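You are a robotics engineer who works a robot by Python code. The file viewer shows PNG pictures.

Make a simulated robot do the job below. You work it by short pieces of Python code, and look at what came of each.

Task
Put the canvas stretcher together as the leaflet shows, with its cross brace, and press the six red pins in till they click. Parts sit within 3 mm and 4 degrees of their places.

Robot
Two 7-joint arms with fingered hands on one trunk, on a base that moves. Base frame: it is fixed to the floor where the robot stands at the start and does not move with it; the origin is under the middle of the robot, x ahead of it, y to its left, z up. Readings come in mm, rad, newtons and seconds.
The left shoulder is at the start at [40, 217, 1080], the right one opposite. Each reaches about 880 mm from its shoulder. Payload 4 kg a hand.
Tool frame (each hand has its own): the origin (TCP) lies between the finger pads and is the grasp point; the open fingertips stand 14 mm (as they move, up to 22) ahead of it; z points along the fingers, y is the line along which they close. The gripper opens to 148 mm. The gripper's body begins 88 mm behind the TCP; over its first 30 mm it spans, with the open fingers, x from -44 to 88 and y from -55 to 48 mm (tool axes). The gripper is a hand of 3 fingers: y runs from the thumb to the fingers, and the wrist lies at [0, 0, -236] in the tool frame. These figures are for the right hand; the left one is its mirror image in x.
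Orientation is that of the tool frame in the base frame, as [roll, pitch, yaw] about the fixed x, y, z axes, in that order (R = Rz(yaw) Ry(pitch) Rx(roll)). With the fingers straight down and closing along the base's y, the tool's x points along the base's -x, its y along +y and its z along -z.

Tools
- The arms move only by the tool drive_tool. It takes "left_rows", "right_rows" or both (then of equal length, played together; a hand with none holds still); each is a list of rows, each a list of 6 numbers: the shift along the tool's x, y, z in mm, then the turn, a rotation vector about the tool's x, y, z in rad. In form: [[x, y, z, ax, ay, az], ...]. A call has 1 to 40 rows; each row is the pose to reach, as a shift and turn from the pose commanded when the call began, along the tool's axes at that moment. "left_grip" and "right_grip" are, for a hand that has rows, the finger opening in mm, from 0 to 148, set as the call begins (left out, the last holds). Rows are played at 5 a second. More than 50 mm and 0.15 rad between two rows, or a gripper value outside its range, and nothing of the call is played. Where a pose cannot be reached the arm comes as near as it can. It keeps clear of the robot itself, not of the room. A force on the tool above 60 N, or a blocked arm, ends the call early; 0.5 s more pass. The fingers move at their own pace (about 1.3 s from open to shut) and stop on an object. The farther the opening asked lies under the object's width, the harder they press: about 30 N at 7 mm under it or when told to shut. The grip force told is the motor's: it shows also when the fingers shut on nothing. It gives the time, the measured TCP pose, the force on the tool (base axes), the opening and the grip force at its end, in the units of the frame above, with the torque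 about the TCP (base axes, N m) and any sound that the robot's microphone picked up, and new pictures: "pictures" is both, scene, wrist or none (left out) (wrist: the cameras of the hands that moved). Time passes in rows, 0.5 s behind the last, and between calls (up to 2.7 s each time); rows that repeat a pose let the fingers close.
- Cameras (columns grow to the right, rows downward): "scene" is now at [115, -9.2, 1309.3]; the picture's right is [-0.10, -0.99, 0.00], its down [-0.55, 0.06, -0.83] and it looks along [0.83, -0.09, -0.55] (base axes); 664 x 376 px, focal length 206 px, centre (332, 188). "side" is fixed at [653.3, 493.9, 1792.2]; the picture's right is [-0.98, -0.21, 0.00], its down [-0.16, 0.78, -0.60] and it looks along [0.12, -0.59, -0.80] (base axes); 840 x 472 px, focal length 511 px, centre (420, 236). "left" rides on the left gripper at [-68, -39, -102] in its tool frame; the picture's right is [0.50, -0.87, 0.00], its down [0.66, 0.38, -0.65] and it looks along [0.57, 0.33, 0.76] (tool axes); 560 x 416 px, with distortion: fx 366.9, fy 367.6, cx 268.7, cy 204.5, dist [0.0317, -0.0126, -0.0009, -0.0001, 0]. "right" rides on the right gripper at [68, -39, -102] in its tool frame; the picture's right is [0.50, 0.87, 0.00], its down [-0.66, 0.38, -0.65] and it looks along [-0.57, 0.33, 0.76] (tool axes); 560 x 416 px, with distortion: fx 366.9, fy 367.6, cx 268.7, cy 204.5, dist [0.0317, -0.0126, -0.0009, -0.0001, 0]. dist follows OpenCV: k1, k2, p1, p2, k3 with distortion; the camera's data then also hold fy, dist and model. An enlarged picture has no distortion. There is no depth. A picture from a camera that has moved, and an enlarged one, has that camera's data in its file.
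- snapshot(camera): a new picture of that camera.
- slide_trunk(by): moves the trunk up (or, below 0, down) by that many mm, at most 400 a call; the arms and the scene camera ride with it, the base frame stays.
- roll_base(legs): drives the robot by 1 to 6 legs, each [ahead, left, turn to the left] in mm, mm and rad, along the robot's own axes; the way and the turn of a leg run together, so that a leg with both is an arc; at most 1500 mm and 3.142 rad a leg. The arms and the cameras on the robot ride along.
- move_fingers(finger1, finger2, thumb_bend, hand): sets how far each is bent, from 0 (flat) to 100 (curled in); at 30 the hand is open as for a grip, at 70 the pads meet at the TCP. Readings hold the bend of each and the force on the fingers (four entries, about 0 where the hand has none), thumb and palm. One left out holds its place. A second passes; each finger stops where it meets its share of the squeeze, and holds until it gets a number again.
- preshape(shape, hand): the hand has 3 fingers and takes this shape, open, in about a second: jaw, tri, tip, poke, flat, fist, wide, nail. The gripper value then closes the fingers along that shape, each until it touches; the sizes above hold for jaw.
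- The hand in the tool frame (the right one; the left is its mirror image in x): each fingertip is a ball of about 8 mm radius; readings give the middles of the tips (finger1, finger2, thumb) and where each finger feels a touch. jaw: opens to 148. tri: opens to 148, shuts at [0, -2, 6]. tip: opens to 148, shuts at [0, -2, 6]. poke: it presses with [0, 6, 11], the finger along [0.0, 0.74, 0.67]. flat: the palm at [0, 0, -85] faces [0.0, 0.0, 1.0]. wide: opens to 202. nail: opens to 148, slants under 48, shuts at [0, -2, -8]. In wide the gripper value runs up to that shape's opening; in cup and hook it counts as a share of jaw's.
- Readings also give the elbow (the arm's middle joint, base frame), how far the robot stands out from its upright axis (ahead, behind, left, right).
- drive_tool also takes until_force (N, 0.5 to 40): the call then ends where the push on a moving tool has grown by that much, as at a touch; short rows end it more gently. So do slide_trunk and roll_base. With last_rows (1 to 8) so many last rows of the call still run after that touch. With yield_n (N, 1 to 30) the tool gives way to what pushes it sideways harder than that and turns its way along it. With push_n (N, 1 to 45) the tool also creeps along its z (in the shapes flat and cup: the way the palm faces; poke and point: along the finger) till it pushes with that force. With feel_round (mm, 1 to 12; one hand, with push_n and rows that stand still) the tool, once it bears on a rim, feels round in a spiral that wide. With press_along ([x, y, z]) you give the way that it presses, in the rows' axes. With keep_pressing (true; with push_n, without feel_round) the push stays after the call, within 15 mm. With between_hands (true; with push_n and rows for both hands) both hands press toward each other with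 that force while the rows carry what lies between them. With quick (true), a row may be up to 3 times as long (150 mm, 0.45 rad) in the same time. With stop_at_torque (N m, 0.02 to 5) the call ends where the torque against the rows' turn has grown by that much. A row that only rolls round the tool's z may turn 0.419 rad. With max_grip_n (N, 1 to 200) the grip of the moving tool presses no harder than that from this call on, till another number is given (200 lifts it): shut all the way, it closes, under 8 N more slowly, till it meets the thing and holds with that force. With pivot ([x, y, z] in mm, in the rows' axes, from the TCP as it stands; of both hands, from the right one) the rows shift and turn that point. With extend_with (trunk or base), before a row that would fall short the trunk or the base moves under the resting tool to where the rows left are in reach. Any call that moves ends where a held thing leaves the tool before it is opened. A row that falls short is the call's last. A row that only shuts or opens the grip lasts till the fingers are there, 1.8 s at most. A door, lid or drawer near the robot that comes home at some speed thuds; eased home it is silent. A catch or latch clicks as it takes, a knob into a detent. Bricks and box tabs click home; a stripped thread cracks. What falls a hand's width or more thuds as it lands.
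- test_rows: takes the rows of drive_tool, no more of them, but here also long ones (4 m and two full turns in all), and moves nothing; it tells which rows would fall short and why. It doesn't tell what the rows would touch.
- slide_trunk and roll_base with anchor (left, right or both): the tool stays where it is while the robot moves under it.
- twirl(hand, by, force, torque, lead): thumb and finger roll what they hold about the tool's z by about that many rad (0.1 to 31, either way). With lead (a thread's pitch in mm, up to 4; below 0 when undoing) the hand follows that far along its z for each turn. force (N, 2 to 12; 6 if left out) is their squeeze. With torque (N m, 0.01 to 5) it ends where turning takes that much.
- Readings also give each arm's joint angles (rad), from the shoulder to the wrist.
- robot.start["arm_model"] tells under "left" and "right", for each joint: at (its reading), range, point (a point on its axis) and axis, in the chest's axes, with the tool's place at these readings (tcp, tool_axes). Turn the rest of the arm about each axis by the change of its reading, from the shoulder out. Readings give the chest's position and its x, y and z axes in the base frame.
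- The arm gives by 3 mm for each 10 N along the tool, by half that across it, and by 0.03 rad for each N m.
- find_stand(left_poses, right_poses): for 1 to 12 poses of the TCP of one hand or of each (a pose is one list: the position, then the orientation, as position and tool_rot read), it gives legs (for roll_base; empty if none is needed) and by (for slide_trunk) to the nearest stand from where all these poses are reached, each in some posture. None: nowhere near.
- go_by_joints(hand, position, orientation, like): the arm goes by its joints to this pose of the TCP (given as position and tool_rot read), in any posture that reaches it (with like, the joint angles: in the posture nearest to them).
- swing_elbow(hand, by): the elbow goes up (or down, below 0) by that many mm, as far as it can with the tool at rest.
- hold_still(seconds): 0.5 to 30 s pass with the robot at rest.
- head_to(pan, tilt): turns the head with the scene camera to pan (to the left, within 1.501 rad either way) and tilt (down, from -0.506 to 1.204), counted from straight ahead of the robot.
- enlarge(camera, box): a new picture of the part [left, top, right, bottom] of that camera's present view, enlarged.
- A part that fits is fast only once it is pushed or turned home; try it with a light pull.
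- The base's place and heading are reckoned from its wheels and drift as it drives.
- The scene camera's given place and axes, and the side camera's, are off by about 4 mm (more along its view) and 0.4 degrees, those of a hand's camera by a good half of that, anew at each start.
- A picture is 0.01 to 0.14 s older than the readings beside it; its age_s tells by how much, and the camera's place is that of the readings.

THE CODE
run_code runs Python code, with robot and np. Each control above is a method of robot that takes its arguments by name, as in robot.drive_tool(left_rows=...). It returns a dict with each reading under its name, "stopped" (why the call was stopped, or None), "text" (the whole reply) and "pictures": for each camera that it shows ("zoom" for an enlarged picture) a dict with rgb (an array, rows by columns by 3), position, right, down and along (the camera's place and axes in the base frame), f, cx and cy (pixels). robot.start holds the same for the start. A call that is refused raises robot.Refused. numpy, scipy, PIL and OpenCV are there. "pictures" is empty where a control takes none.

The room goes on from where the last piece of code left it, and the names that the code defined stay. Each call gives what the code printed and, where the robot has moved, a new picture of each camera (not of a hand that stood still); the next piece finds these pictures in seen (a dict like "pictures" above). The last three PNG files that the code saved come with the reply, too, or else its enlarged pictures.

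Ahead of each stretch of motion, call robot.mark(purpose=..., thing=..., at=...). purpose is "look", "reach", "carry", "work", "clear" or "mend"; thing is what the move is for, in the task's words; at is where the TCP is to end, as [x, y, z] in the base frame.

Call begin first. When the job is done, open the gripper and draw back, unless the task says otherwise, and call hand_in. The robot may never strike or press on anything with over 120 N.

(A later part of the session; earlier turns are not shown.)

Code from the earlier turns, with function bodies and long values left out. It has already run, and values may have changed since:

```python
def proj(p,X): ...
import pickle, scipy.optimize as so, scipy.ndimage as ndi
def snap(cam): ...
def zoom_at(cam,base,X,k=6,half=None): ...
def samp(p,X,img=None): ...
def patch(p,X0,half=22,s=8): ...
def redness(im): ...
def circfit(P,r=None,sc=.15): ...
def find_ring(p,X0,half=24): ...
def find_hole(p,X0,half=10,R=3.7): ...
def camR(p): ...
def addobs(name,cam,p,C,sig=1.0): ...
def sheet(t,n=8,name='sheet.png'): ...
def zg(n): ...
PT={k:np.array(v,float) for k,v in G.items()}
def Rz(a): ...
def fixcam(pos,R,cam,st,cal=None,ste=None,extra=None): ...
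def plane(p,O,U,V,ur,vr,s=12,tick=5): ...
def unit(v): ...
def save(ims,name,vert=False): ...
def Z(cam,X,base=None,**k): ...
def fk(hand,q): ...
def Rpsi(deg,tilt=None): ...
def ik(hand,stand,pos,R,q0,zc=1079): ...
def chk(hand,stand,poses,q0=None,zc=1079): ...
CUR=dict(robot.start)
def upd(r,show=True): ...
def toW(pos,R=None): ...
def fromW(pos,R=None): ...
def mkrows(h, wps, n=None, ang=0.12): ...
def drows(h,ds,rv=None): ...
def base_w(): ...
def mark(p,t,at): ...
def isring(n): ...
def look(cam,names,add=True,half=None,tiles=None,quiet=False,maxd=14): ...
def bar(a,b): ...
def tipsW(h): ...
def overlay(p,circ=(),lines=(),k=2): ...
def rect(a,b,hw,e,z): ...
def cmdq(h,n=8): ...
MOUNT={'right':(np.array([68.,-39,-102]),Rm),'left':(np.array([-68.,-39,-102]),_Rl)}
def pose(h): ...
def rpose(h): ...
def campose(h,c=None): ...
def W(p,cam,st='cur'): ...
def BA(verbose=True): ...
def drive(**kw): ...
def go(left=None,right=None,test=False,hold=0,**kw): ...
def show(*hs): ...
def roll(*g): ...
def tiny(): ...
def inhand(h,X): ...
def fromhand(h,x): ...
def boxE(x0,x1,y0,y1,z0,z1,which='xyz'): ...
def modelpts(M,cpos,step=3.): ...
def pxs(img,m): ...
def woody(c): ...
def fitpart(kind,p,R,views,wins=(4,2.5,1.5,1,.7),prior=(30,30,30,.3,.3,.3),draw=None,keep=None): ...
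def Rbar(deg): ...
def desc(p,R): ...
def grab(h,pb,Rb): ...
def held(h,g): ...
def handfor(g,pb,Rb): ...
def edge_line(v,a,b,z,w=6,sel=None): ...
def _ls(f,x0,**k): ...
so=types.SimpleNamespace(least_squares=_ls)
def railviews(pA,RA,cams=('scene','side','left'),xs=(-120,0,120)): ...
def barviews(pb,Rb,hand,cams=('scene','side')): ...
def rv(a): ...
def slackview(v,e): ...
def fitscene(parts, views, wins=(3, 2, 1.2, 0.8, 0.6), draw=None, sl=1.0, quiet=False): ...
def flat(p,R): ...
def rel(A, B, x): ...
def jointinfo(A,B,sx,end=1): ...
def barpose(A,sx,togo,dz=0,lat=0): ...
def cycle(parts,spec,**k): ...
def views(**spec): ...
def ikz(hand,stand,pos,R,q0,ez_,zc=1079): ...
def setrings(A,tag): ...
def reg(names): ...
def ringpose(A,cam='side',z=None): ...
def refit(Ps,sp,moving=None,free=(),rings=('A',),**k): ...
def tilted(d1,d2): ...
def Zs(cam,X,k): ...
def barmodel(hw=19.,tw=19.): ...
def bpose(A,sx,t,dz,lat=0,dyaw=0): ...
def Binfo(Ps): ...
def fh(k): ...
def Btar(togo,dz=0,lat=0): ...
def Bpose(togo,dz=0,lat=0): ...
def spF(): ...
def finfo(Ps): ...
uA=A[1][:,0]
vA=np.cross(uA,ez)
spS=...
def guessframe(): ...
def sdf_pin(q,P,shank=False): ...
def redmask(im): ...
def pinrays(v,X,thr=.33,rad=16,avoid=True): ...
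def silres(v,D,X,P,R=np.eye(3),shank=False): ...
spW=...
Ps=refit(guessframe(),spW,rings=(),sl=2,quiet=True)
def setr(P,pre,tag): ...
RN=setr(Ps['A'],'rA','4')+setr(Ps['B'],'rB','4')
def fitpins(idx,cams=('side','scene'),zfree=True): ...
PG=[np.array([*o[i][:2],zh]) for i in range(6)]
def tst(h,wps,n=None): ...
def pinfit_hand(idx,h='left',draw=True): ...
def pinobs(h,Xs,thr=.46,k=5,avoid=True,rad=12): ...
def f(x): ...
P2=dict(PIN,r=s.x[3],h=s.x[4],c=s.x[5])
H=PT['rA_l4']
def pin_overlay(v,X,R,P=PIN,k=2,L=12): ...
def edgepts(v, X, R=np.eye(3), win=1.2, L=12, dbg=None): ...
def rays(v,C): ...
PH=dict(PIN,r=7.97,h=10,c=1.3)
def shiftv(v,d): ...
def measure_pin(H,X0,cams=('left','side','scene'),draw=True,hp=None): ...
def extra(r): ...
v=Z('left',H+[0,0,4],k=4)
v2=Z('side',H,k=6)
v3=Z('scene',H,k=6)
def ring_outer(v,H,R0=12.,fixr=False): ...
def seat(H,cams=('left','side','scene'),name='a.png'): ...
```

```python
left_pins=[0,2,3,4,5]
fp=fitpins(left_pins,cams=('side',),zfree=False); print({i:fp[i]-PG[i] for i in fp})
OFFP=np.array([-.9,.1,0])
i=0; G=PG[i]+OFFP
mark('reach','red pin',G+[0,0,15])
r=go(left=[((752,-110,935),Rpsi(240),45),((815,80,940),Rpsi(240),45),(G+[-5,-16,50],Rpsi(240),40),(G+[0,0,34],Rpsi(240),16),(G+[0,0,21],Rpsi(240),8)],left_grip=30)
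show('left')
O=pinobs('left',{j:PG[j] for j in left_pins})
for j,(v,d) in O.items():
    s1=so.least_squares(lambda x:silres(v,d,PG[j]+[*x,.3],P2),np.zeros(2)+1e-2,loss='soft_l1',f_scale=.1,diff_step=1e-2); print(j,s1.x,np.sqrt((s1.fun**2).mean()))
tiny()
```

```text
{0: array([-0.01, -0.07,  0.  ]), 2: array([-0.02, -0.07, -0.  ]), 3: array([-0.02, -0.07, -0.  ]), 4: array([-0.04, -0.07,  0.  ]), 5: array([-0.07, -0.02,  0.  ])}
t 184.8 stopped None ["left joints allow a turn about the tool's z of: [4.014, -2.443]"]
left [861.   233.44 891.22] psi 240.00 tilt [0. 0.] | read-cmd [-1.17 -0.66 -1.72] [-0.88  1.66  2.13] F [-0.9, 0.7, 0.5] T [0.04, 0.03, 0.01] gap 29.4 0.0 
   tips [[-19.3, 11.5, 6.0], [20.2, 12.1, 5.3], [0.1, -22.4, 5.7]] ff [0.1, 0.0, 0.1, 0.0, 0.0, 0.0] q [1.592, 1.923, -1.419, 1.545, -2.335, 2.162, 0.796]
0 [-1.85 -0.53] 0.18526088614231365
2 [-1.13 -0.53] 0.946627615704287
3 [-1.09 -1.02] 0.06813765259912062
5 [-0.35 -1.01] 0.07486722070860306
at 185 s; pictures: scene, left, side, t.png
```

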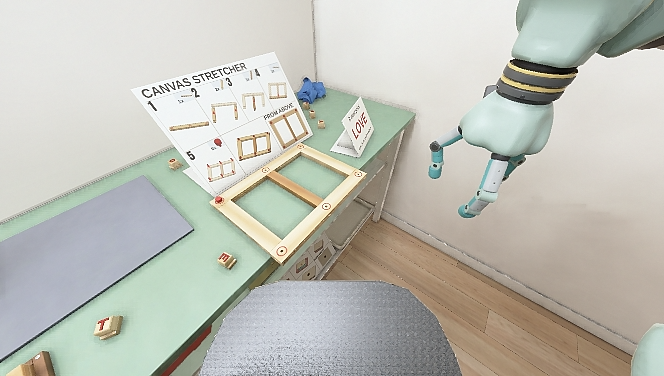

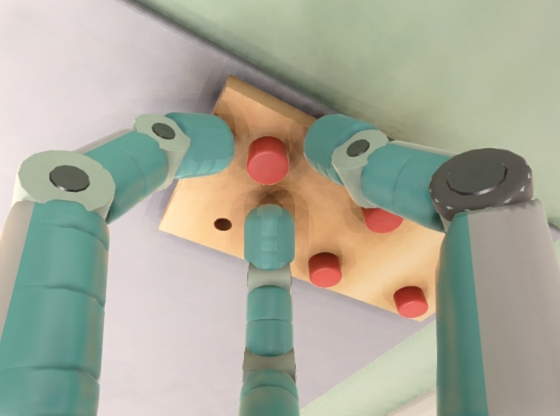

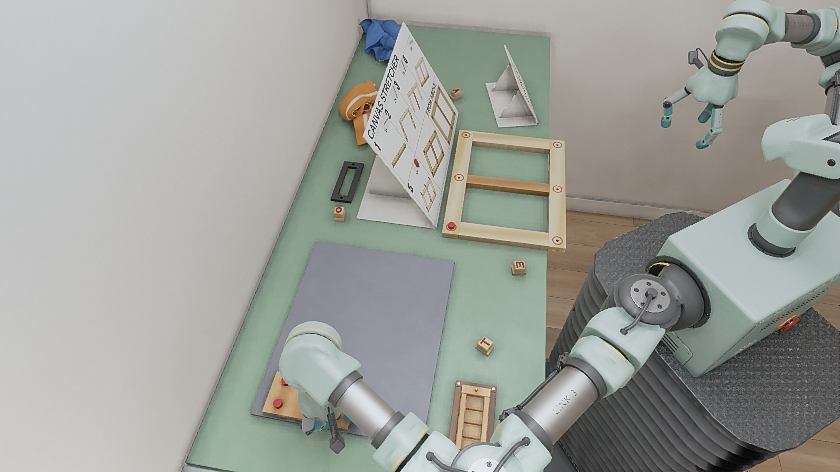

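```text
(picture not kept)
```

```python
def touch_close(dxy=(0,0),zend=882.8):
    p,R=pose('left'); zs=np.arange(p[2]-1.4,zend-.01,-1.4)
    r=drive(left_rows=drows('left',[[*(np.array(dxy)*min(1,(k+1)/2)),z-p[2]] for k,z in enumerate(zs)]),until_force=1.8)
    show('left')
    if not r['stopped']: return False
    r=drive(left_rows=[[0,0,0,0,0,0]],left_grip=0,max_grip_n=7)
    show('left'); print(CUR['left_touch']); return True
ok=touch_close()
v=Z('left',PG[i]+[0,0,5],k=4); save([v['rgb']],'a.png')
```

```text
t 186.5 stopped stopped in row 6 (left hand): the force on the tool changed by as much as was asked; the commanded pose now lies on the row's line, as far along as the tool got ["left joints allow a turn about the tool's z of: [4.014, -2.443]", "stopped in row 6 (left hand): the force on the tool changed by as much as was asked; the commanded pose now lies on the row's line, as far along as the tool got"]
left [861.31 233.23 885.6 ] psi 239.97 tilt [ 2.03 -2.08] | read-cmd [ 0.6   0.89 -0.1 ] [1.19 3.69 2.58] F [0.2, -0.5, -0.4] T [-0.01, 0.01, -0.04] gap 29.4 0.1 
   tips [[-20.0, 11.5, 5.9], [20.2, 12.1, 5.3], [0.1, -22.4, 5.7]] ff [0.0, 0.1, 0.0, 0.0, 0.0, 0.1] q [1.599, 1.923, -1.438, 1.543, -2.325, 2.142, 0.805]
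t 188.2 stopped None ["left joints allow a turn about the tool's z of: [4.014, -2.443]"]
left [861.31 233.23 885.6 ] psi 239.97 tilt [ 2.03 -2.08] | read-cmd [ 0.5   0.79 -0.  ] [1.19 3.69 2.58] F [-0.2, 0.8, -0.1] T [-0.04, -0.02, -0.04] gap 11.7 7.2 
   tips [[-13.4, 7.2, 6.0], [11.3, 8.0, 6.2], [0.2, -12.6, 6.5]] ff [6.2, 6.3, 0.1, 0.1, 6.2, 0.0] q [1.599, 1.923, -1.438, 1.545, -2.325, 2.142, 0.805]
[[-7.7, 5.0, 5.3], [7.8, 4.1, 5.9], [-0.2, -7.5, 6.0]]
at 188 s; pictures: scene, left, side, a.png
```

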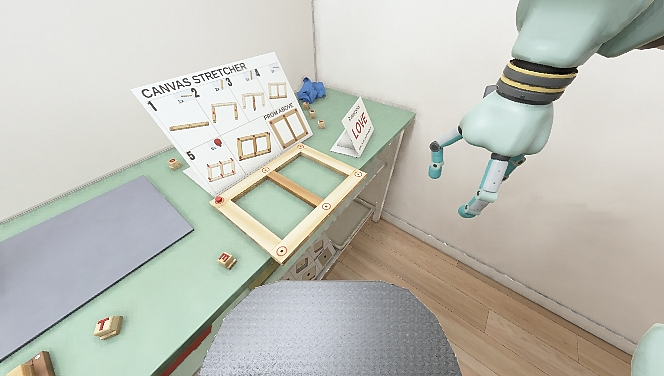

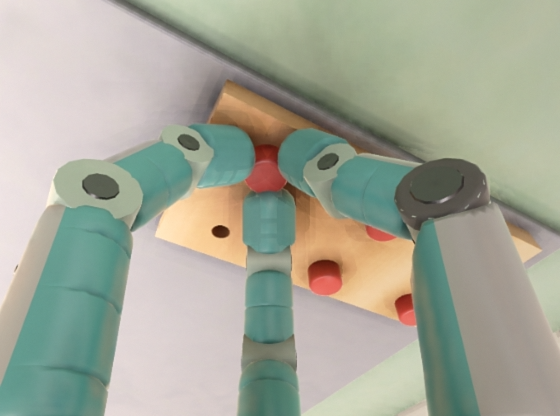

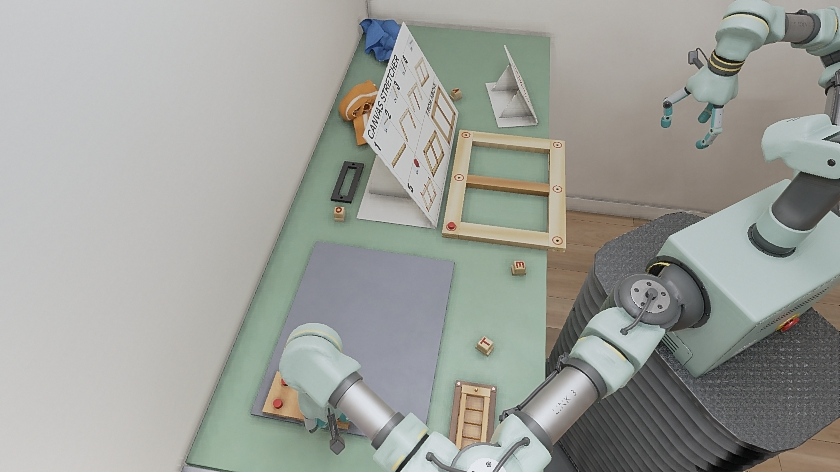

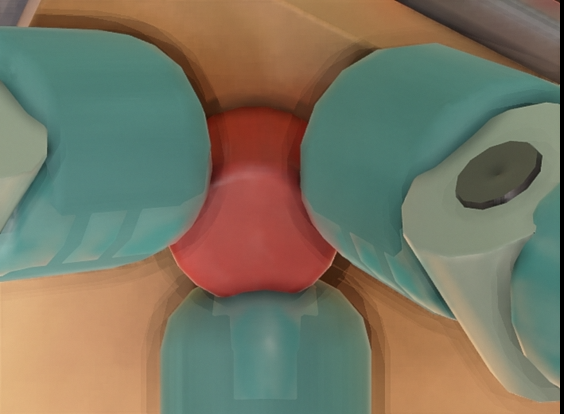

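```python
H=PT['rA_m4']; p,R=pose('left')
mark('carry','red pin',H+[0,0,15])
T=H+[-1.2,1.4,0]
r=go(left=[(p+[0,0,16],None,7),(p+[-3,-8,38],Rpsi(240),18),((815,80,940),Rpsi(240),42),((750,-110,938),Rpsi(240),45),((736,-280,932),Rpsi(240),45),(T+[-1,14,50],Rpsi(240),36),(T+[0,0,38],Rpsi(240),12),(T+[0,0,31],Rpsi(240),6)])
show('left'); print(CUR['left_touch'],CUR['left_elbow'])
X1,VV=measure_pin(H,H+[0,0,17])
v=Z('left',H,k=5); save([v['rgb']],'b.png')
```

```text
t 194.2 stopped None ["left joints allow a turn about the tool's z of: [5.061, -1.222]"]
left [ 741.21 -391.71  899.93] psi 240.00 tilt [ 0. -0.] | read-cmd [-1.09 -0.17 -0.93] [-1.51 -1.44  1.13] F [-0.5, 0.4, 0.0] T [-0.02, -0.01, -0.01] gap 10.7 7.2 
   tips [[-11.2, 7.1, 6.0], [11.3, 8.0, 6.2], [0.2, -12.6, 6.5]] ff [5.3, 6.1, 0.0, 0.0, 6.0, 0.0] q [1.534, 0.522, -1.3, 1.302, -2.491, 2.264, 1.873]
[[-7.7, 5.2, 6.6], [6.7, 3.9, 6.3], [0.9, -6.7, 6.9]] [739.3, -126.3, 1077.2]
left ring (array([ 742.89, -392.77,  868.93]), np.float64(10.730162131797771), np.float64(0.017477778689894308), 39) hole (array([ 742.73, -392.41,  868.93]), np.float64(3.3271777849677626), np.float64(0.09438213732042544), 72)
side ring None hole None
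scene ring (array([ 742.55, -392.95,  868.93]), np.float64(10.638408233794756), np.float64(0.023185738763420893), 74) hole None
('left', 'scene') [40, 26] [-2.7  -0.19 15.26] 0.11444252670314362
('left', 'scene') [40, 26] [-2.7  -0.19 15.26] 0.11444252670314362
at 194 s; pictures: scene, left, side, a.png, b.png
```

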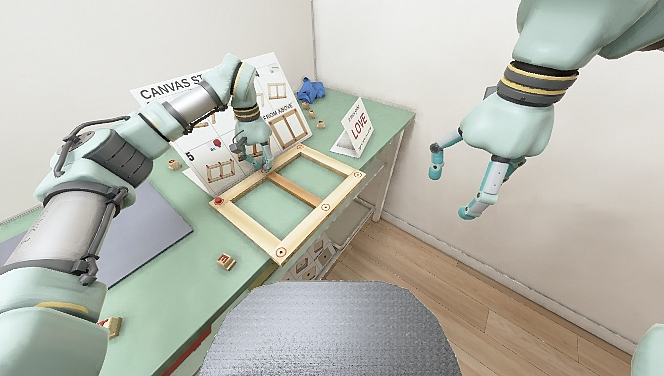

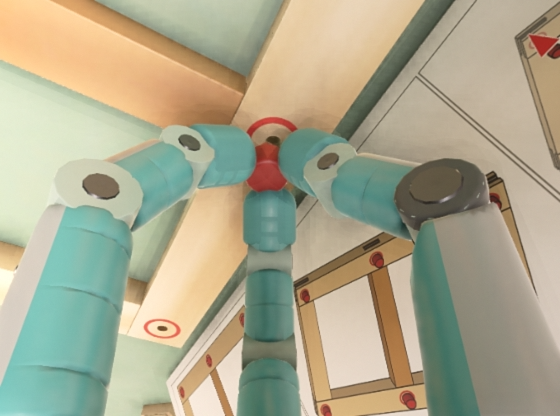

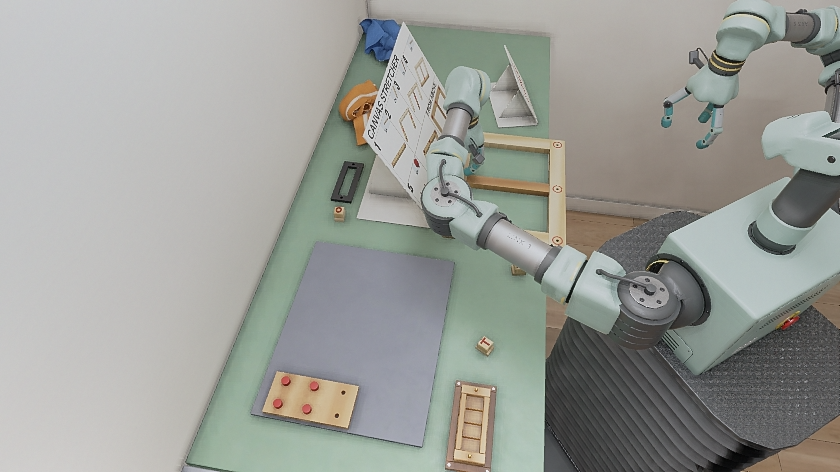

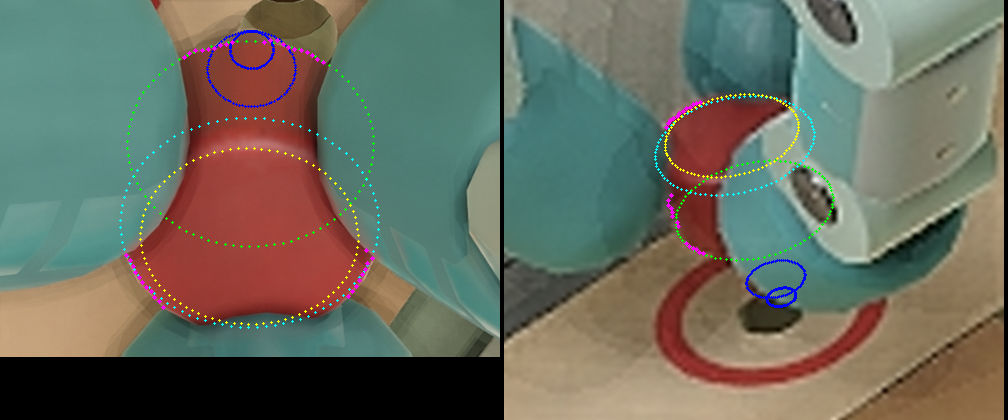

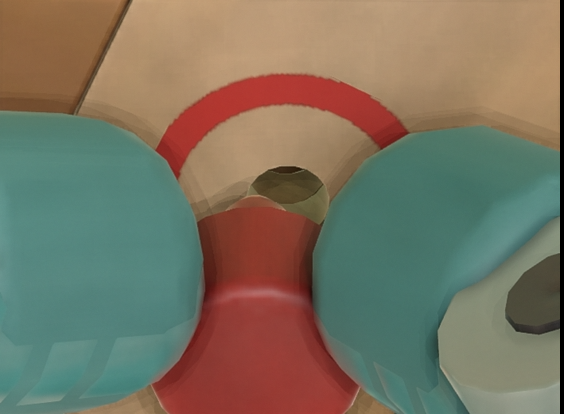

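```python
r=drive(left_rows=drows('left',[[1.6,.1,-.3],[2.7,.2,-1.2]]))
show('left'); print(CUR['left_touch'])
X1,VV=measure_pin(H,H+[0,0,14],cams=('left','scene'))
v=Z('left',H,k=5); save([v['rgb']],'b.png')
```

```text
t 194.9 stopped None ["left joints allow a turn about the tool's z of: [5.061, -1.396]"]
left [ 743.91 -391.51  898.73] psi 240.00 tilt [ 0. -0.] | read-cmd [ 0.93 -1.47 -0.63] [-0.51  0.3   3.13] F [0.0, 0.7, -0.1] T [0.01, 0.0, -0.02] gap 10.7 7.0 
   tips [[-11.2, 7.1, 6.0], [11.3, 8.0, 6.2], [0.2, -12.6, 6.5]] ff [5.4, 6.0, 0.0, 0.0, 6.0, 0.0] q [1.536, 0.524, -1.302, 1.29, -2.489, 2.26, 1.862]
[[-7.0, 5.0, 5.4], [6.9, 4.2, 5.2], [0.9, -7.9, 6.3]]
left ring (array([ 741.35, -392.93,  868.93]), np.float64(10.686361304322029), np.float64(0.014815800300197246), 42) hole (array([ 741.24, -392.54,  868.93]), np.float64(3.3109858264381145), np.float64(0.05560819377798887), 72)
scene ring (array([ 742.57, -392.9 ,  868.93]), np.float64(10.649792565531444), np.float64(0.0213961958154254), 81) hole None
('left', 'scene') [34, 25] [ 1.51  0.36 14.49] 0.12416945809168037
('left', 'scene') [34, 25] [ 1.51  0.36 14.49] 0.12416945809168037
at 195 s; pictures: scene, left, side, a.png, b.png
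```

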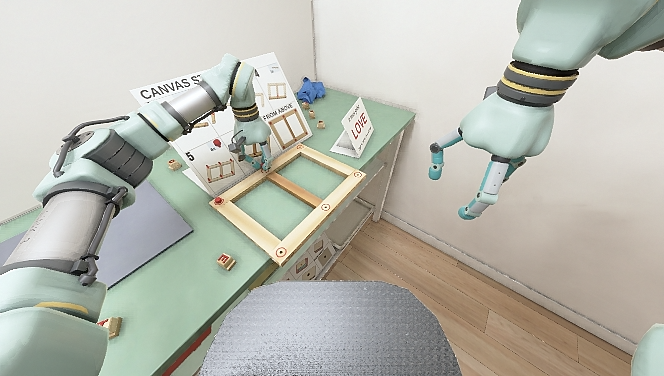

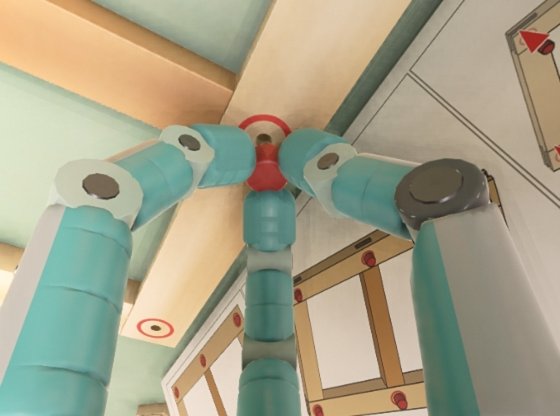

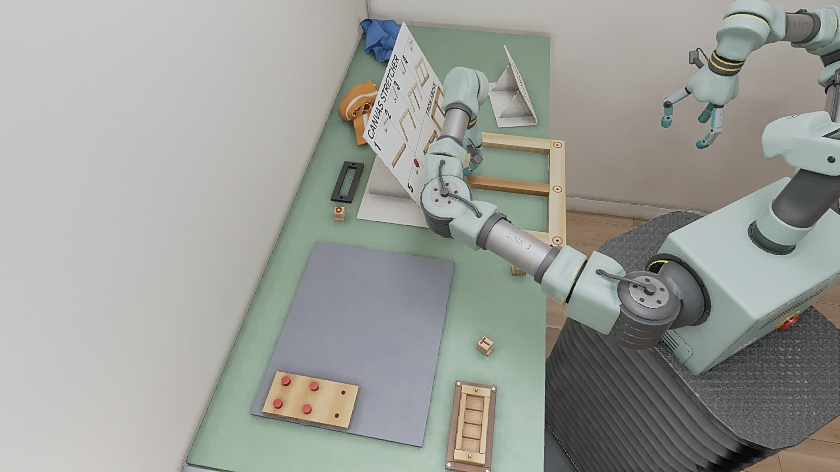

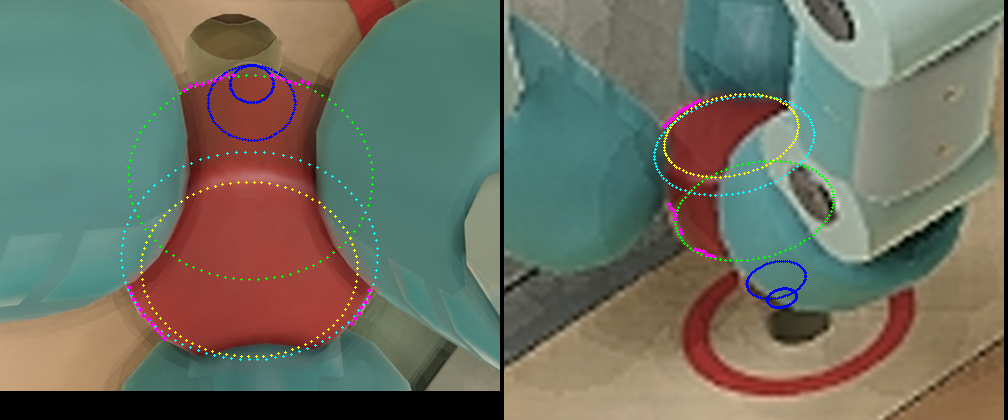

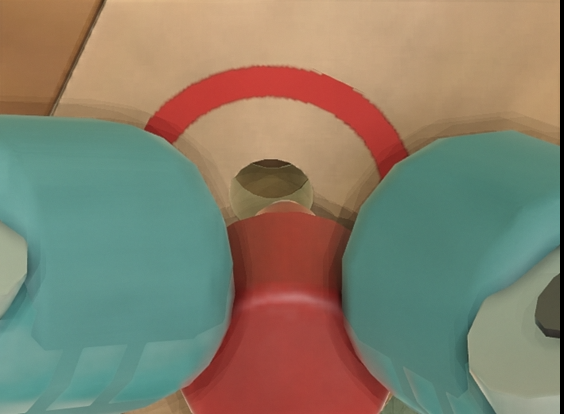

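```python
def insert(dxy,depth=15,f=3):
    zs=np.arange(1.2,depth+.01,1.38)
    r=drive(left_rows=drows('left',[[*dxy,-z] for z in zs]),until_force=f)
    show('left'); print(CUR['left_touch']); return r
r=insert([-.8,-.2])
v=Z('left',H+[0,0,4],k=4); v3=Z('scene',H,k=6); save([v['rgb'],v3['rgb']],'a.png')
```

```text
t 197.2 stopped stopped in row 9 (left hand): the force on the tool changed by as much as was asked; the commanded pose now lies on the row's line, as far along as the tool got ["left joints allow a turn about the tool's z of: [5.061, -1.222]", "stopped in row 9 (left hand): the force on the tool changed by as much as was asked; the commanded pose now lies on the row's line, as far along as the tool got"]
left [ 743.27 -391.55  890.92] psi 240.16 tilt [-0.78  0.11] | read-cmd [-0.07  0.13 -0.32] [-1.62 -2.21 -1.59] F [0.4, 0.1, 0.7] T [-0.04, -0.03, 0.02] gap 11.6 6.9 
   tips [[-11.6, 6.2, 5.2], [11.1, 5.7, 5.9], [0.2, -12.6, 6.5]] ff [5.8, 7.2, 0.0, 0.0, 6.0, 0.0] q [1.518, 0.529, -1.299, 1.302, -2.492, 2.246, 1.876]
[[-6.9, 4.7, 4.9], [7.2, 4.1, 5.4], [0.5, -7.6, 6.6]]
at 197 s; pictures: scene, left, side, a.png
```

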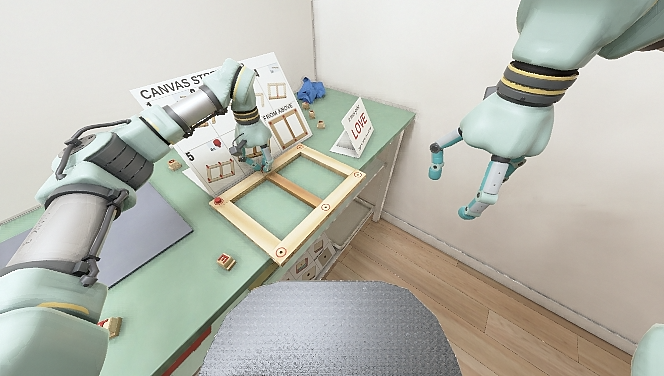

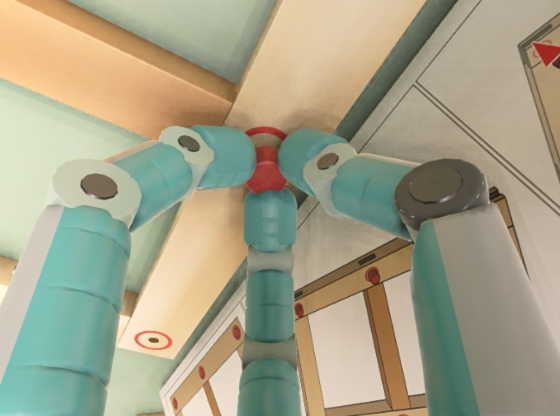

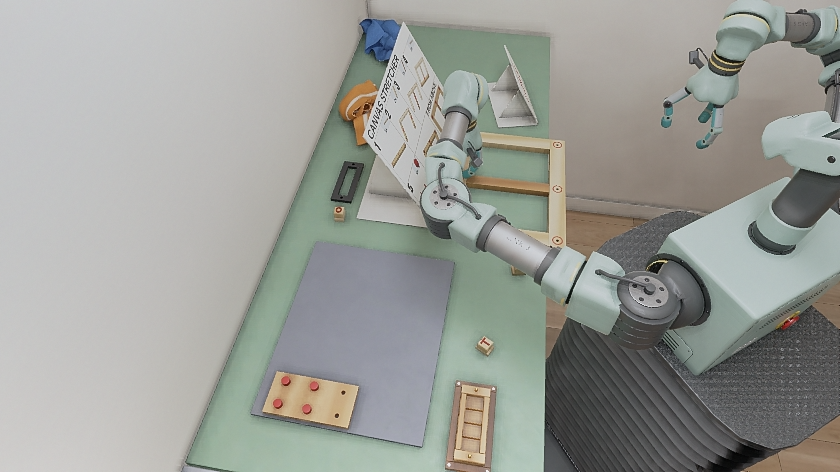

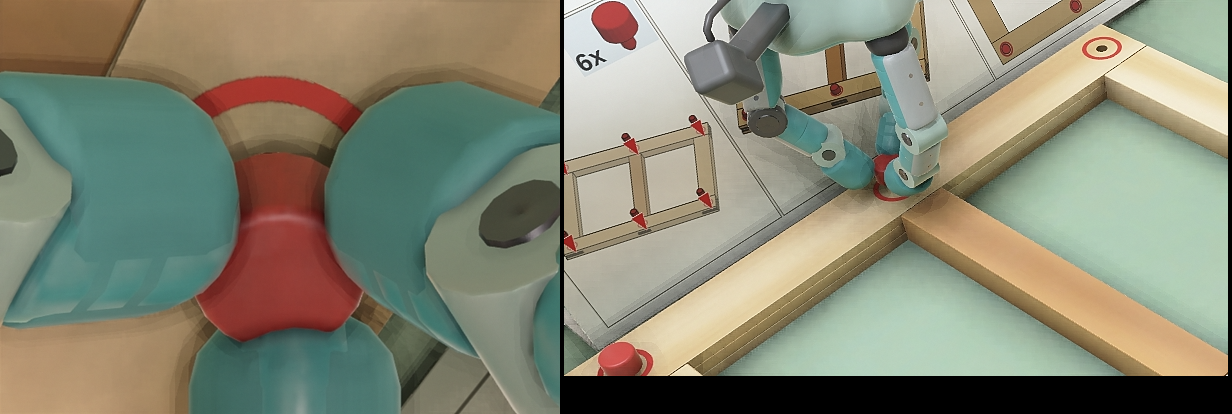

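```python
mark('work','red pin',H+[0,0,15])
def heard(r): return [l for l in r['text'].split('\n') if 'heard' in l]
r=drive(left_rows=drows('left',[[0,0,-z] for z in (2,4.5,7,9,10.8,12.3)]),left_grip=0,max_grip_n=14)
print(pose('left')[0],rpose('left')[0][2],CUR['left_ft_force'],CUR['left_mean force'] if 'left_mean force' in CUR else '',CUR['left_finger_gap'],CUR['left_finger forces'],CUR['left_touch'],heard(r))
v=Z('left',H+[0,0,4],k=4); v3=Z('scene',H,k=6); save([v['rgb'],v3['rgb']],'a.png')
```

```text
t 198.6 stopped None ["left joints allow a turn about the tool's z of: [5.061, -1.222]"]
[ 743.27 -391.55  878.62] 883.6 [0.9, 0.0, 11.9] [0.22, -0.18, 0.36] 13.3 [12.6, 14.5, 0.0, 0.0, 14.5, 0.0] [[-7.0, 5.3, 4.1], [7.0, 4.1, 4.9], [-0.2, -6.6, 5.2]] []
at 199 s; pictures: scene, left, side, a.png
```

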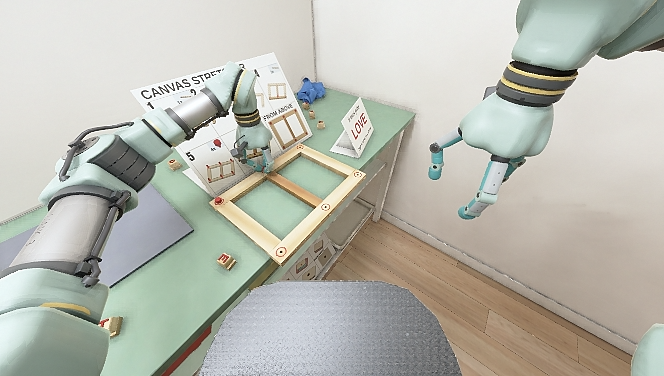

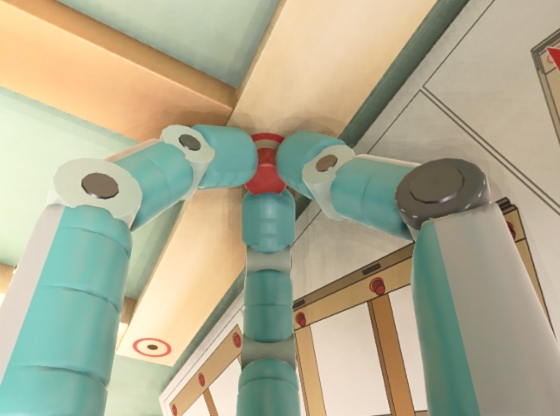

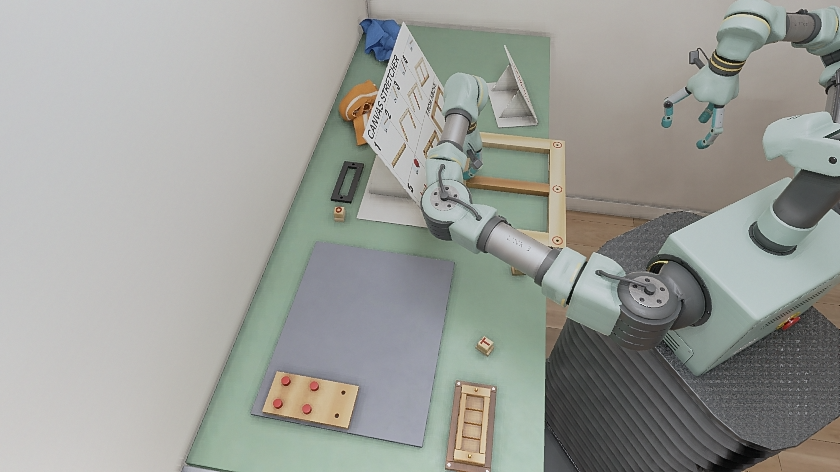

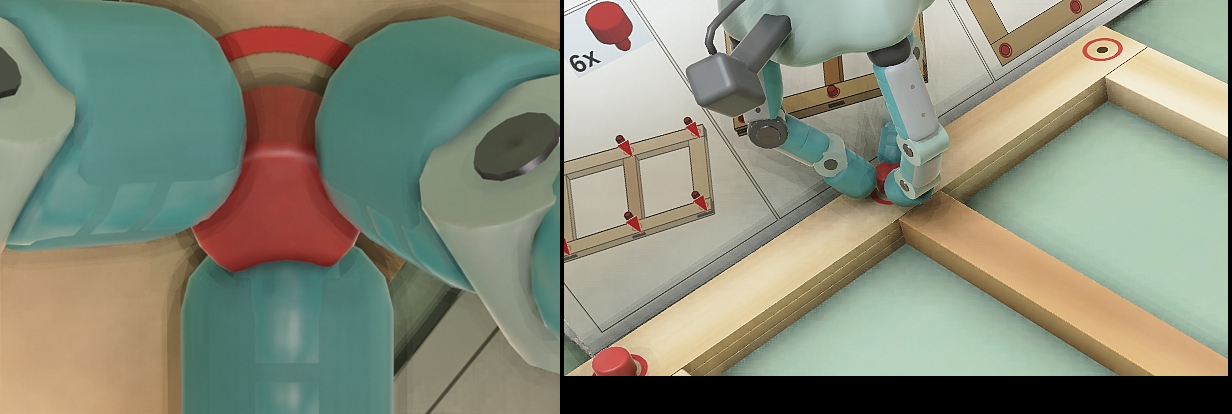

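```python
def press_more(step=1.6,n=4,fmax=20):
    for k in range(n):
        r=drive(left_rows=drows('left',[[0,0,-step]]))
        print(k,pose('left')[0],rpose('left')[0][2],CUR['left_ft_force'],CUR['left_finger_gap'],CUR['left_finger forces'],CUR['left_touch'],heard(r))
        if heard(r) or r['stopped'] or CUR['left_ft_force'][2]>fmax: break
    return r
r=press_more(1.8)
v=Z('left',H+[0,0,4],k=4); v3=Z('scene',H,k=6); save([v['rgb'],v3['rgb']],'a.png')
```

```text
t 199.2 stopped None ["left joints allow a turn about the tool's z of: [5.061, -1.222]", 'heard: snap']
0 [ 743.27 -391.55  876.82] 883.0 [0.7, 0.8, 9.2] 13.4 [12.5, 15.3, 0.0, 0.1, 14.6, 0.1] [[-7.2, 5.4, 4.7], [6.4, 4.6, 4.9], [1.7, -7.0, 4.9]] ['heard: snap']
at 199 s; pictures: scene, side, a.png
```

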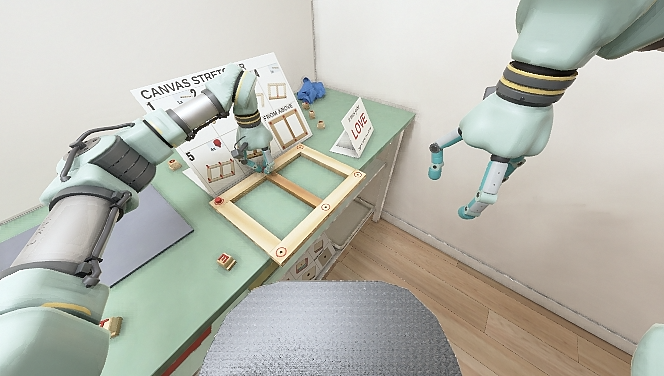

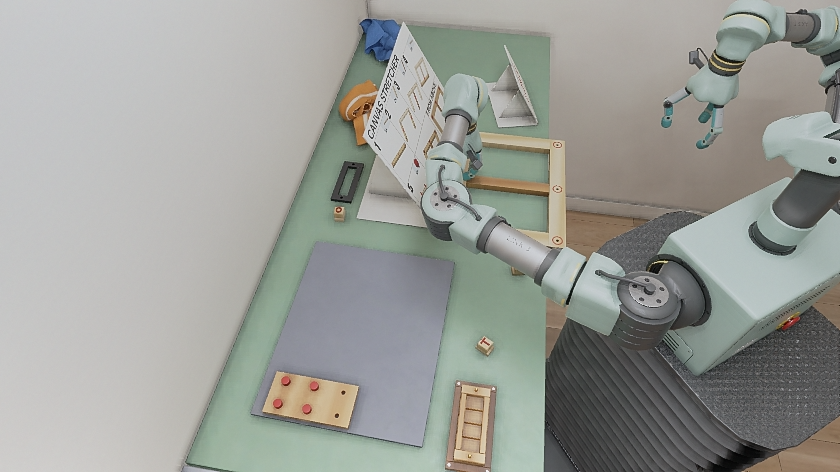

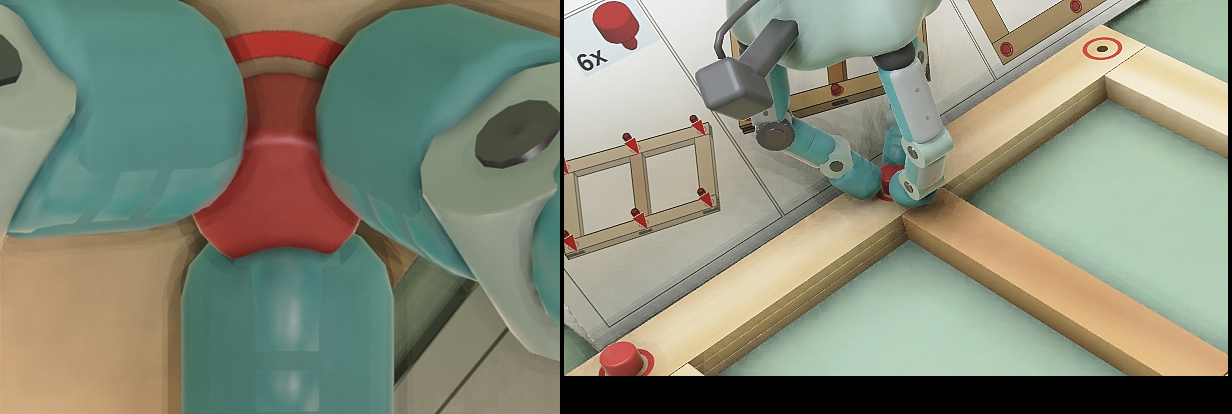

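```python
left_pins=[2,3,4,5]
i=3; G=PG[i]+OFFP; p,R=pose('left')
mark('reach','red pin',G+[0,0,15])
r=go(left=[(p+[0,0,8],None,5),(p+[0,1,28],None,12),(p+[-3,22,52],Rpsi(240),25),((738,-260,934),Rpsi(240),45),((755,-100,938),Rpsi(240),45),((845,70,940),Rpsi(240),45),(G+[-7,-15,50],Rpsi(240),40),(G+[0,0,34],Rpsi(240),16),(G+[0,0,21],Rpsi(240),8)],left_grip=30)
show('left')
def pinoffs():
    O=pinobs('left',{j:PG[j] for j in left_pins}); p=pose('left')[0]; out={}
    for j,(v,d) in O.items():
        s1=so.least_squares(lambda x:silres(v,d,PG[j]+[*x,.3],P2),np.zeros(2)+1e-2,loss='soft_l1',f_scale=.1,diff_step=1e-2); print(j,s1.x,'rel TCP',PG[j][:2]+s1.x-p[:2],np.sqrt((s1.fun**2).mean())); out[j]=PG[j][:2]+s1.x-p[:2]
    return out
po=pinoffs()
_=seat(PT['rA_m4'],cams=('side','scene'))
look('side',RN[2:],add=False)
```

```text
t 207.4 stopped None ["left joints allow a turn about the tool's z of: [3.84, -2.269]"]
left [917.03 191.82 891.22] psi 240.00 tilt [ 0. -0.] | read-cmd [3.22 0.04 0.48] [-2.25  1.3   1.13] F [0.4, 0.6, 0.7] T [0.0, -0.01, -0.04] gap 30.1 0.0 
   tips [[-20.2, 12.3, 5.7], [20.2, 11.7, 6.3], [-0.3, -22.9, 5.3]] ff [0.0, 0.1, 0.0, 0.0, 0.0, 0.0] q [1.555, 1.724, -1.388, 1.323, -2.356, 2.152, 0.777]
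2 [-4.29  0.24] rel TCP [-4.42 43.12] 0.29512788055097783
3 [-4.25  0.16] rel TCP [-3.35  0.06] 0.18101457172345678
4 [-4.19  0.34] rel TCP [50.59 44.55] 0.31746609059535713
5 [-4.11  0.21] rel TCP [51.74  1.45] 0.1720354185736758
side ring [1.76 1.65 0.  ] r 11.82 e 0.09 n 69 head above rail 0.22 114
scene ring [2.01 1.6  0.  ] r 11.77 e 0.11 n 69 head above rail 0.37 118
side rA_r4 ok (array([3.5 , 1.76, 0.  ]), 10.64, 0.01, 120)
side rB_l4 ok (array([ 0.03, -0.02,  0.  ]), 10.65, 0.01, 120)
side rB_m4 ok (array([ 0.04, -0.01,  0.  ]), 10.65, 0.01, 120)
side rB_r4 ok (array([ 0.03, -0.02,  0.  ]), 10.65, 0.01, 120)
at 207 s; pictures: scene, left, side, a.png
```

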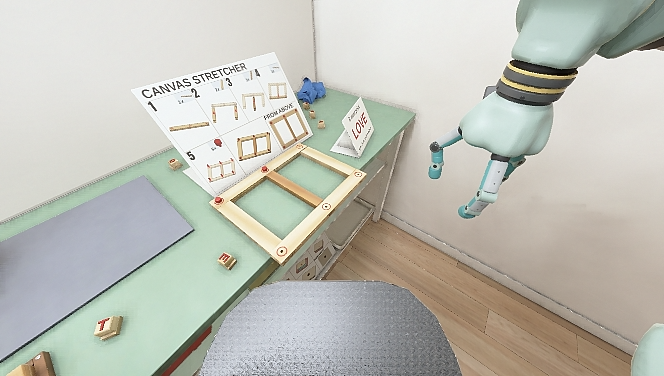

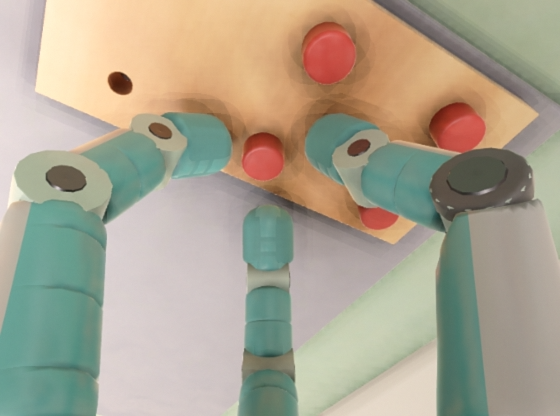

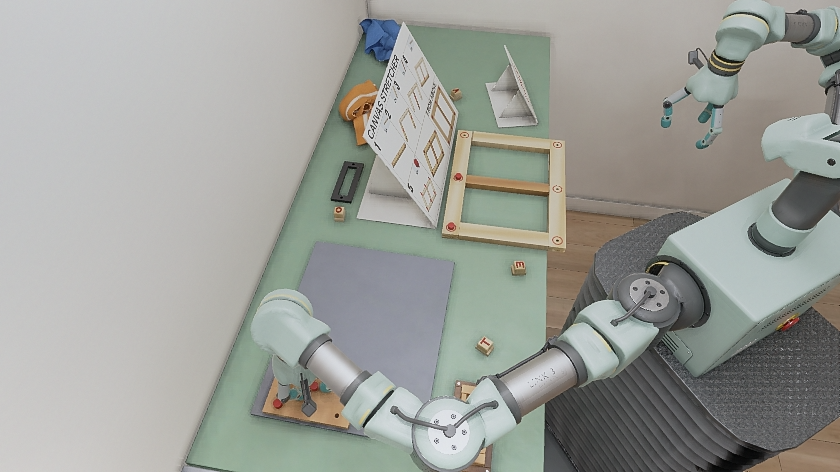

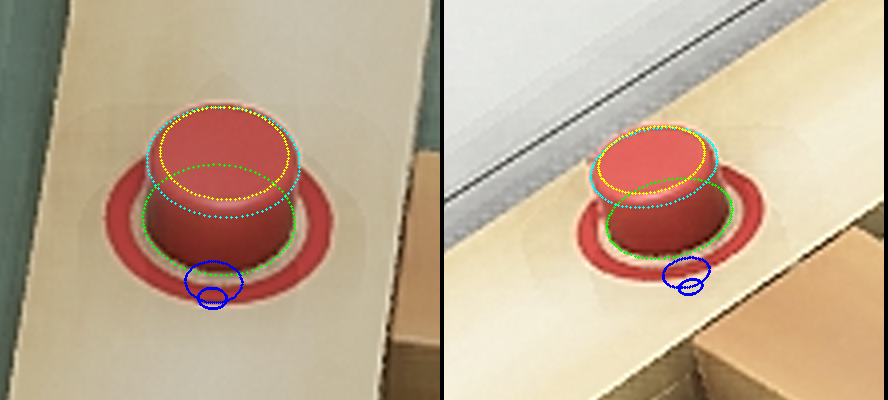

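```python
print(spW,spS); print(Ps)
vs=[Z('side',PT[n]+d,k=6) for n,d in (('rA_m4',[-60,-70,0]),('rB_m4',[40,-70,0]))]
save([v['rgb'] for v in vs],'a.png')
vs=[Z('scene',PT[n]+d,k=6) for n,d in (('rA_r4',[-40,40,0]),('rB_m4',[20,0,0]),('rB_l4',[20,0,0]))]
save([v['rgb'] for v in vs],'b.png')
```

```text
{'left': [(0, 1)], 'scene': [(array([ 496.51, -274.82,  858.58]), 6), (array([ 508.22, -534.56,  858.58]), 6), (array([ 737.62, -293.98,  858.58]), 6), (array([ 746.63, -493.78,  858.58]), 6), (array([ 622.25, -399.28,  858.58]), 2.8)], 'side': [(array([ 622.25, -399.28,  858.58]), 2.6)]} {'left': [(0, 1)], 'right': [(0, 1)], 'scene': [(array([ 496.51, -274.82,  858.58]), 6), (array([ 508.22, -534.56,  858.58]), 6), (array([ 622.25, -399.28,  858.58]), 2.8)], 'side': [(array([ 622.25, -399.28,  858.58]), 2.6)]}
{'A': (array([ 741.67, -393.63,  858.82]), array([[-0.04, -1.  , -0.  ],
       [ 1.  , -0.04, -0.  ],
       [ 0.  , -0.  ,  1.  ]])), 'B': (array([ 500.16, -404.23,  858.64]), array([[-0.05, -1.  , -0.  ],
       [ 1.  , -0.05, -0.  ],
       [ 0.  , -0.  ,  1.  ]])), 'L': (array([ 613.06, -240.38,  858.58]), array([[ 1.  , -0.04, -0.  ],
       [ 0.04,  1.  ,  0.  ],
       [-0.  , -0.  ,  1.  ]])), 'M': (array([ 621.28, -399.32,  858.61]), array([[ 1.  , -0.04, -0.  ],
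       [ 0.04,  1.  ,  0.  ],
       [ 0.  , -0.  ,  1.  ]])), 'R': (array([ 629.13, -557.34,  858.42]), array([[ 1.  , -0.04, -0.  ],
       [ 0.04,  1.  ,  0.  ],
       [-0.  , -0.  ,  1.  ]]))}
at 207 s; pictures: a.png
```

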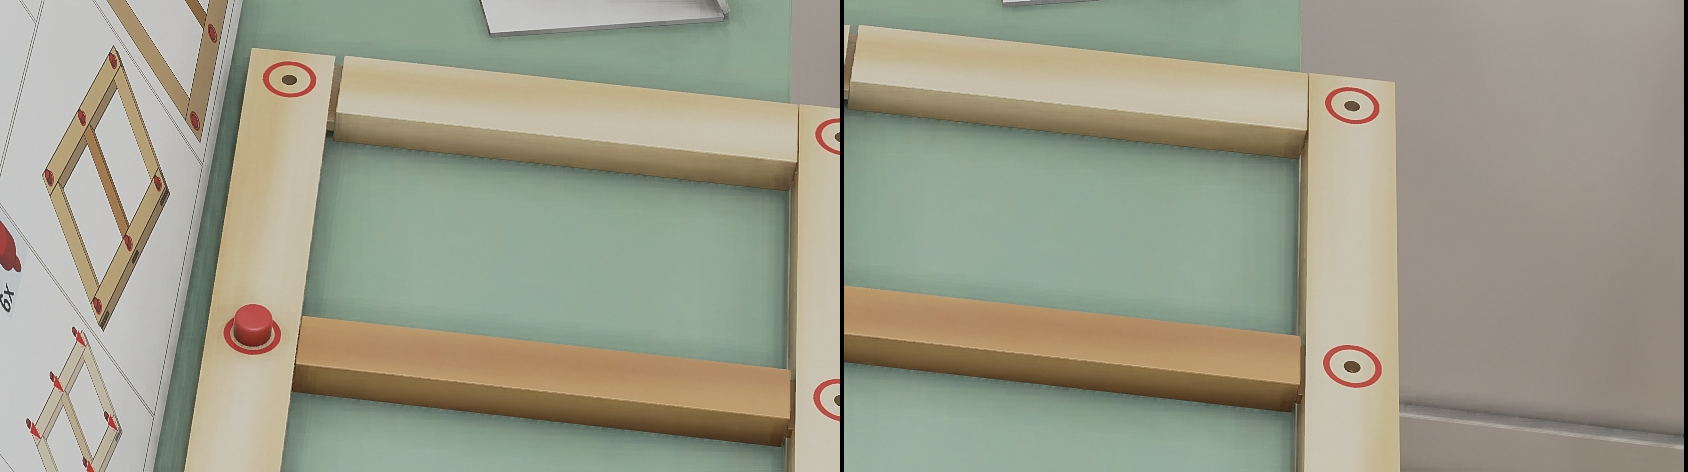

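```python
def spG():
    c=np.array([621,-399,859.])
    return dict(scene=[(c-120*vA+130*uA,6),(c-120*vA-130*uA,6),(c+110*vA+110*uA,6),(c+110*vA-110*uA,6),(c,2.8)],side=[(c,2.6),(c-80*vA+110*uA,6),(c+80*vA+110*uA,6),(c-80*vA-90*uA,6),(c+80*vA-90*uA,6)])
def allrings(cam='side'):
    out={}; b=snap(cam)
    for n in RN:
        v=Z(cam,PT[n],b,k=6); r=find_ring(v,PT[n],half=10)
        if r is None or abs(r[1]-10.66)>.3 or r[2]>.1:
            r=ring_outer(v,PT[n],R0=11.85)
        if r is not None: out[n]=r[0]
    return out
RG=allrings(); print({n:RG[n]-PT[n] for n in RG})
P0={k:(p.copy(),R.copy()) for k,(p,R) in Ps.items()}
a=RG['rA_l4']-RG['rA_r4']; P0['A']=((RG['rA_l4']+RG['rA_r4']+RG['rA_m4'])/3-[0,0,8.9],Rz(np.arctan2(a[1],a[0])))
P0['M']=(P0['M'][0]+[2.4,1,0],P0['M'][1])
Pn=refit(P0,spG(),rings=(),sl=2,quiet=True); finfo(Pn); print({k:(Pn[k][0],np.degrees(np.arctan2(Pn[k][1][1,0],Pn[k][1][0,0]))) for k in Pn}); print('before'); finfo(Ps); tiny()
```

```text
{'rA_l4': array([-0.05,  1.5 ,  0.  ]), 'rA_m4': array([1.71, 1.6 , 0.  ]), 'rA_r4': array([3.5 , 1.76, 0.  ]), 'rB_l4': array([ 0.03, -0.02,  0.  ]), 'rB_m4': array([ 0.04, -0.01,  0.  ]), 'rB_r4': array([ 0.03, -0.02,  0.  ])}
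  L front: along -0.27  to go -0.32  tenon above slot -0.10 (tip -0.10)
  M front: along -0.41  to go 2.25  tenon above slot -0.04 (tip -0.02)
  R front: along 0.71  to go -0.01  tenon above slot 0.21 (tip 0.21)
  B in A [  1.56 243.39  -0.01] yaw -0.62
  joint: along rail -0.05  to go 0.81  height -0.23 | square err -0.32 deg, roll -0.06, pitch -0.03
  joint: along rail -0.28  to go -0.05  height -0.35 | square err -0.33 deg, roll -0.06, pitch -0.07
  joint: along rail -0.93  to go 3.93  height 0.05 | square err -0.76 deg, roll -0.24, pitch -0.04
{'A': (array([ 744.29, -391.75,  860.04]), np.float64(93.31045825344555)), 'B': (array([ 501.22, -404.26,  859.88]), np.float64(92.69351755727648)), 'L': (array([ 613.87, -239.42,  859.84]), np.float64(2.993471576502807)), 'M': (array([ 623.92, -398.29,  859.77]), np.float64(2.9793327049231935)), 'R': (array([ 629.13, -557.01,  860.05]), np.float64(2.548669124784933))}
before
  L front: along -0.32  to go -0.29  tenon above slot -0.10 (tip -0.10)
  M front: along -0.41  to go 0.62  tenon above slot -0.04 (tip -0.04)
  R front: along 0.36  to go 1.20  tenon above slot -0.16 (tip -0.16)
  B in A [  0.28 241.75   0.05] yaw 0.06
  joint: along rail -0.19  to go 0.99  height -0.25 | square err -0.04 deg, roll -0.18, pitch -0.06
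  joint: along rail -0.40  to go -0.07  height -0.20 | square err -0.07 deg, roll -0.05, pitch -0.05
  joint: along rail 0.39  to go -0.81  height -0.41 | square err -0.06 deg, roll -0.21, pitch -0.06
at 207 s; pictures: t.png
```

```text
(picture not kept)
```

```python
Ps=Pn
def touch_close(dxy=(0,0),zend=881.5):
    p,R=pose('left'); zs=np.arange(p[2]-1.4,zend-.01,-1.4)
    r=drive(left_rows=drows('left',[[*(np.array(dxy)*min(1,(k+1)/2)),z-p[2]] for k,z in enumerate(zs)]),until_force=1.8)
    show('left')
    if not r['stopped']: return False
    po=pinoffs(); d=np.clip(po[i]-[-1.0,-.7],-2,2)*.6 if i in po else np.zeros(2)
    if np.linalg.norm(d)<.5: d=d*0
    print('shift',d)
    r=drive(left_rows=drows('left',[[*d,-.9]]),left_grip=0,max_grip_n=7)
    show('left'); print(CUR['left_touch']); return True
ok=touch_close((-1.6,.5))
v=Z('left',PG[i]+[0,0,5],k=4); save([v['rgb']],'a.png')
```

```text
t 209.2 stopped stopped in row 6 (left hand): the force on the tool changed by as much as was asked; the commanded pose now lies on the row's line, as far along as the tool got ["left joints allow a turn about the tool's z of: [3.84, -2.269]", "stopped in row 6 (left hand): the force on the tool changed by as much as was asked; the commanded pose now lies on the row's line, as far along as the tool got"]
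left [916.61 191.93 885.24] psi 239.90 tilt [-2.45  3.04] | read-cmd [ 0.56 -1.14  0.46] [-2.55 -0.43  0.85] F [0.4, 0.0, 0.0] T [0.0, 0.0, 0.01] gap 30.1 0.0 
   tips [[-20.2, 12.3, 5.7], [20.2, 11.7, 6.3], [-0.3, -22.9, 5.3]] ff [0.0, 0.1, 0.1, 0.2, 0.2, 0.0] q [1.555, 1.733, -1.408, 1.34, -2.33, 2.121, 0.803]
2 [-2.29  0.19] rel TCP [-2.01 42.95] 0.29760721192186956
3 [-2.38  0.13] rel TCP [-1.06 -0.08] 0.2154043420938534
4 [-2.32  0.27] rel TCP [52.87 44.37] 1.6973928554579996
5 [-2.36  0.17] rel TCP [53.91  1.29] 0.06233132250866727
shift [-0.  0.]
t 210.7 stopped None ["left joints allow a turn about the tool's z of: [3.84, -2.269]"]
left [916.61 191.93 884.34] psi 239.90 tilt [-2.45  3.04] | read-cmd [ 0.36 -1.04  0.86] [-1.66 -3.25  0.84] F [-0.1, 0.3, 1.4] T [0.05, -0.01, -0.02] gap 11.6 7.0 
   tips [[-13.0, 7.0, 5.1], [12.6, 7.4, 6.2], [0.1, -12.7, 5.8]] ff [5.8, 6.0, 0.1, 0.0, 7.1, 0.0] q [1.555, 1.735, -1.41, 1.34, -2.328, 2.117, 0.805]
[[-7.0, 4.9, 5.8], [6.6, 4.6, 6.3], [-0.1, -7.5, 7.0]]
at 211 s; pictures: scene, left, side, a.png
```

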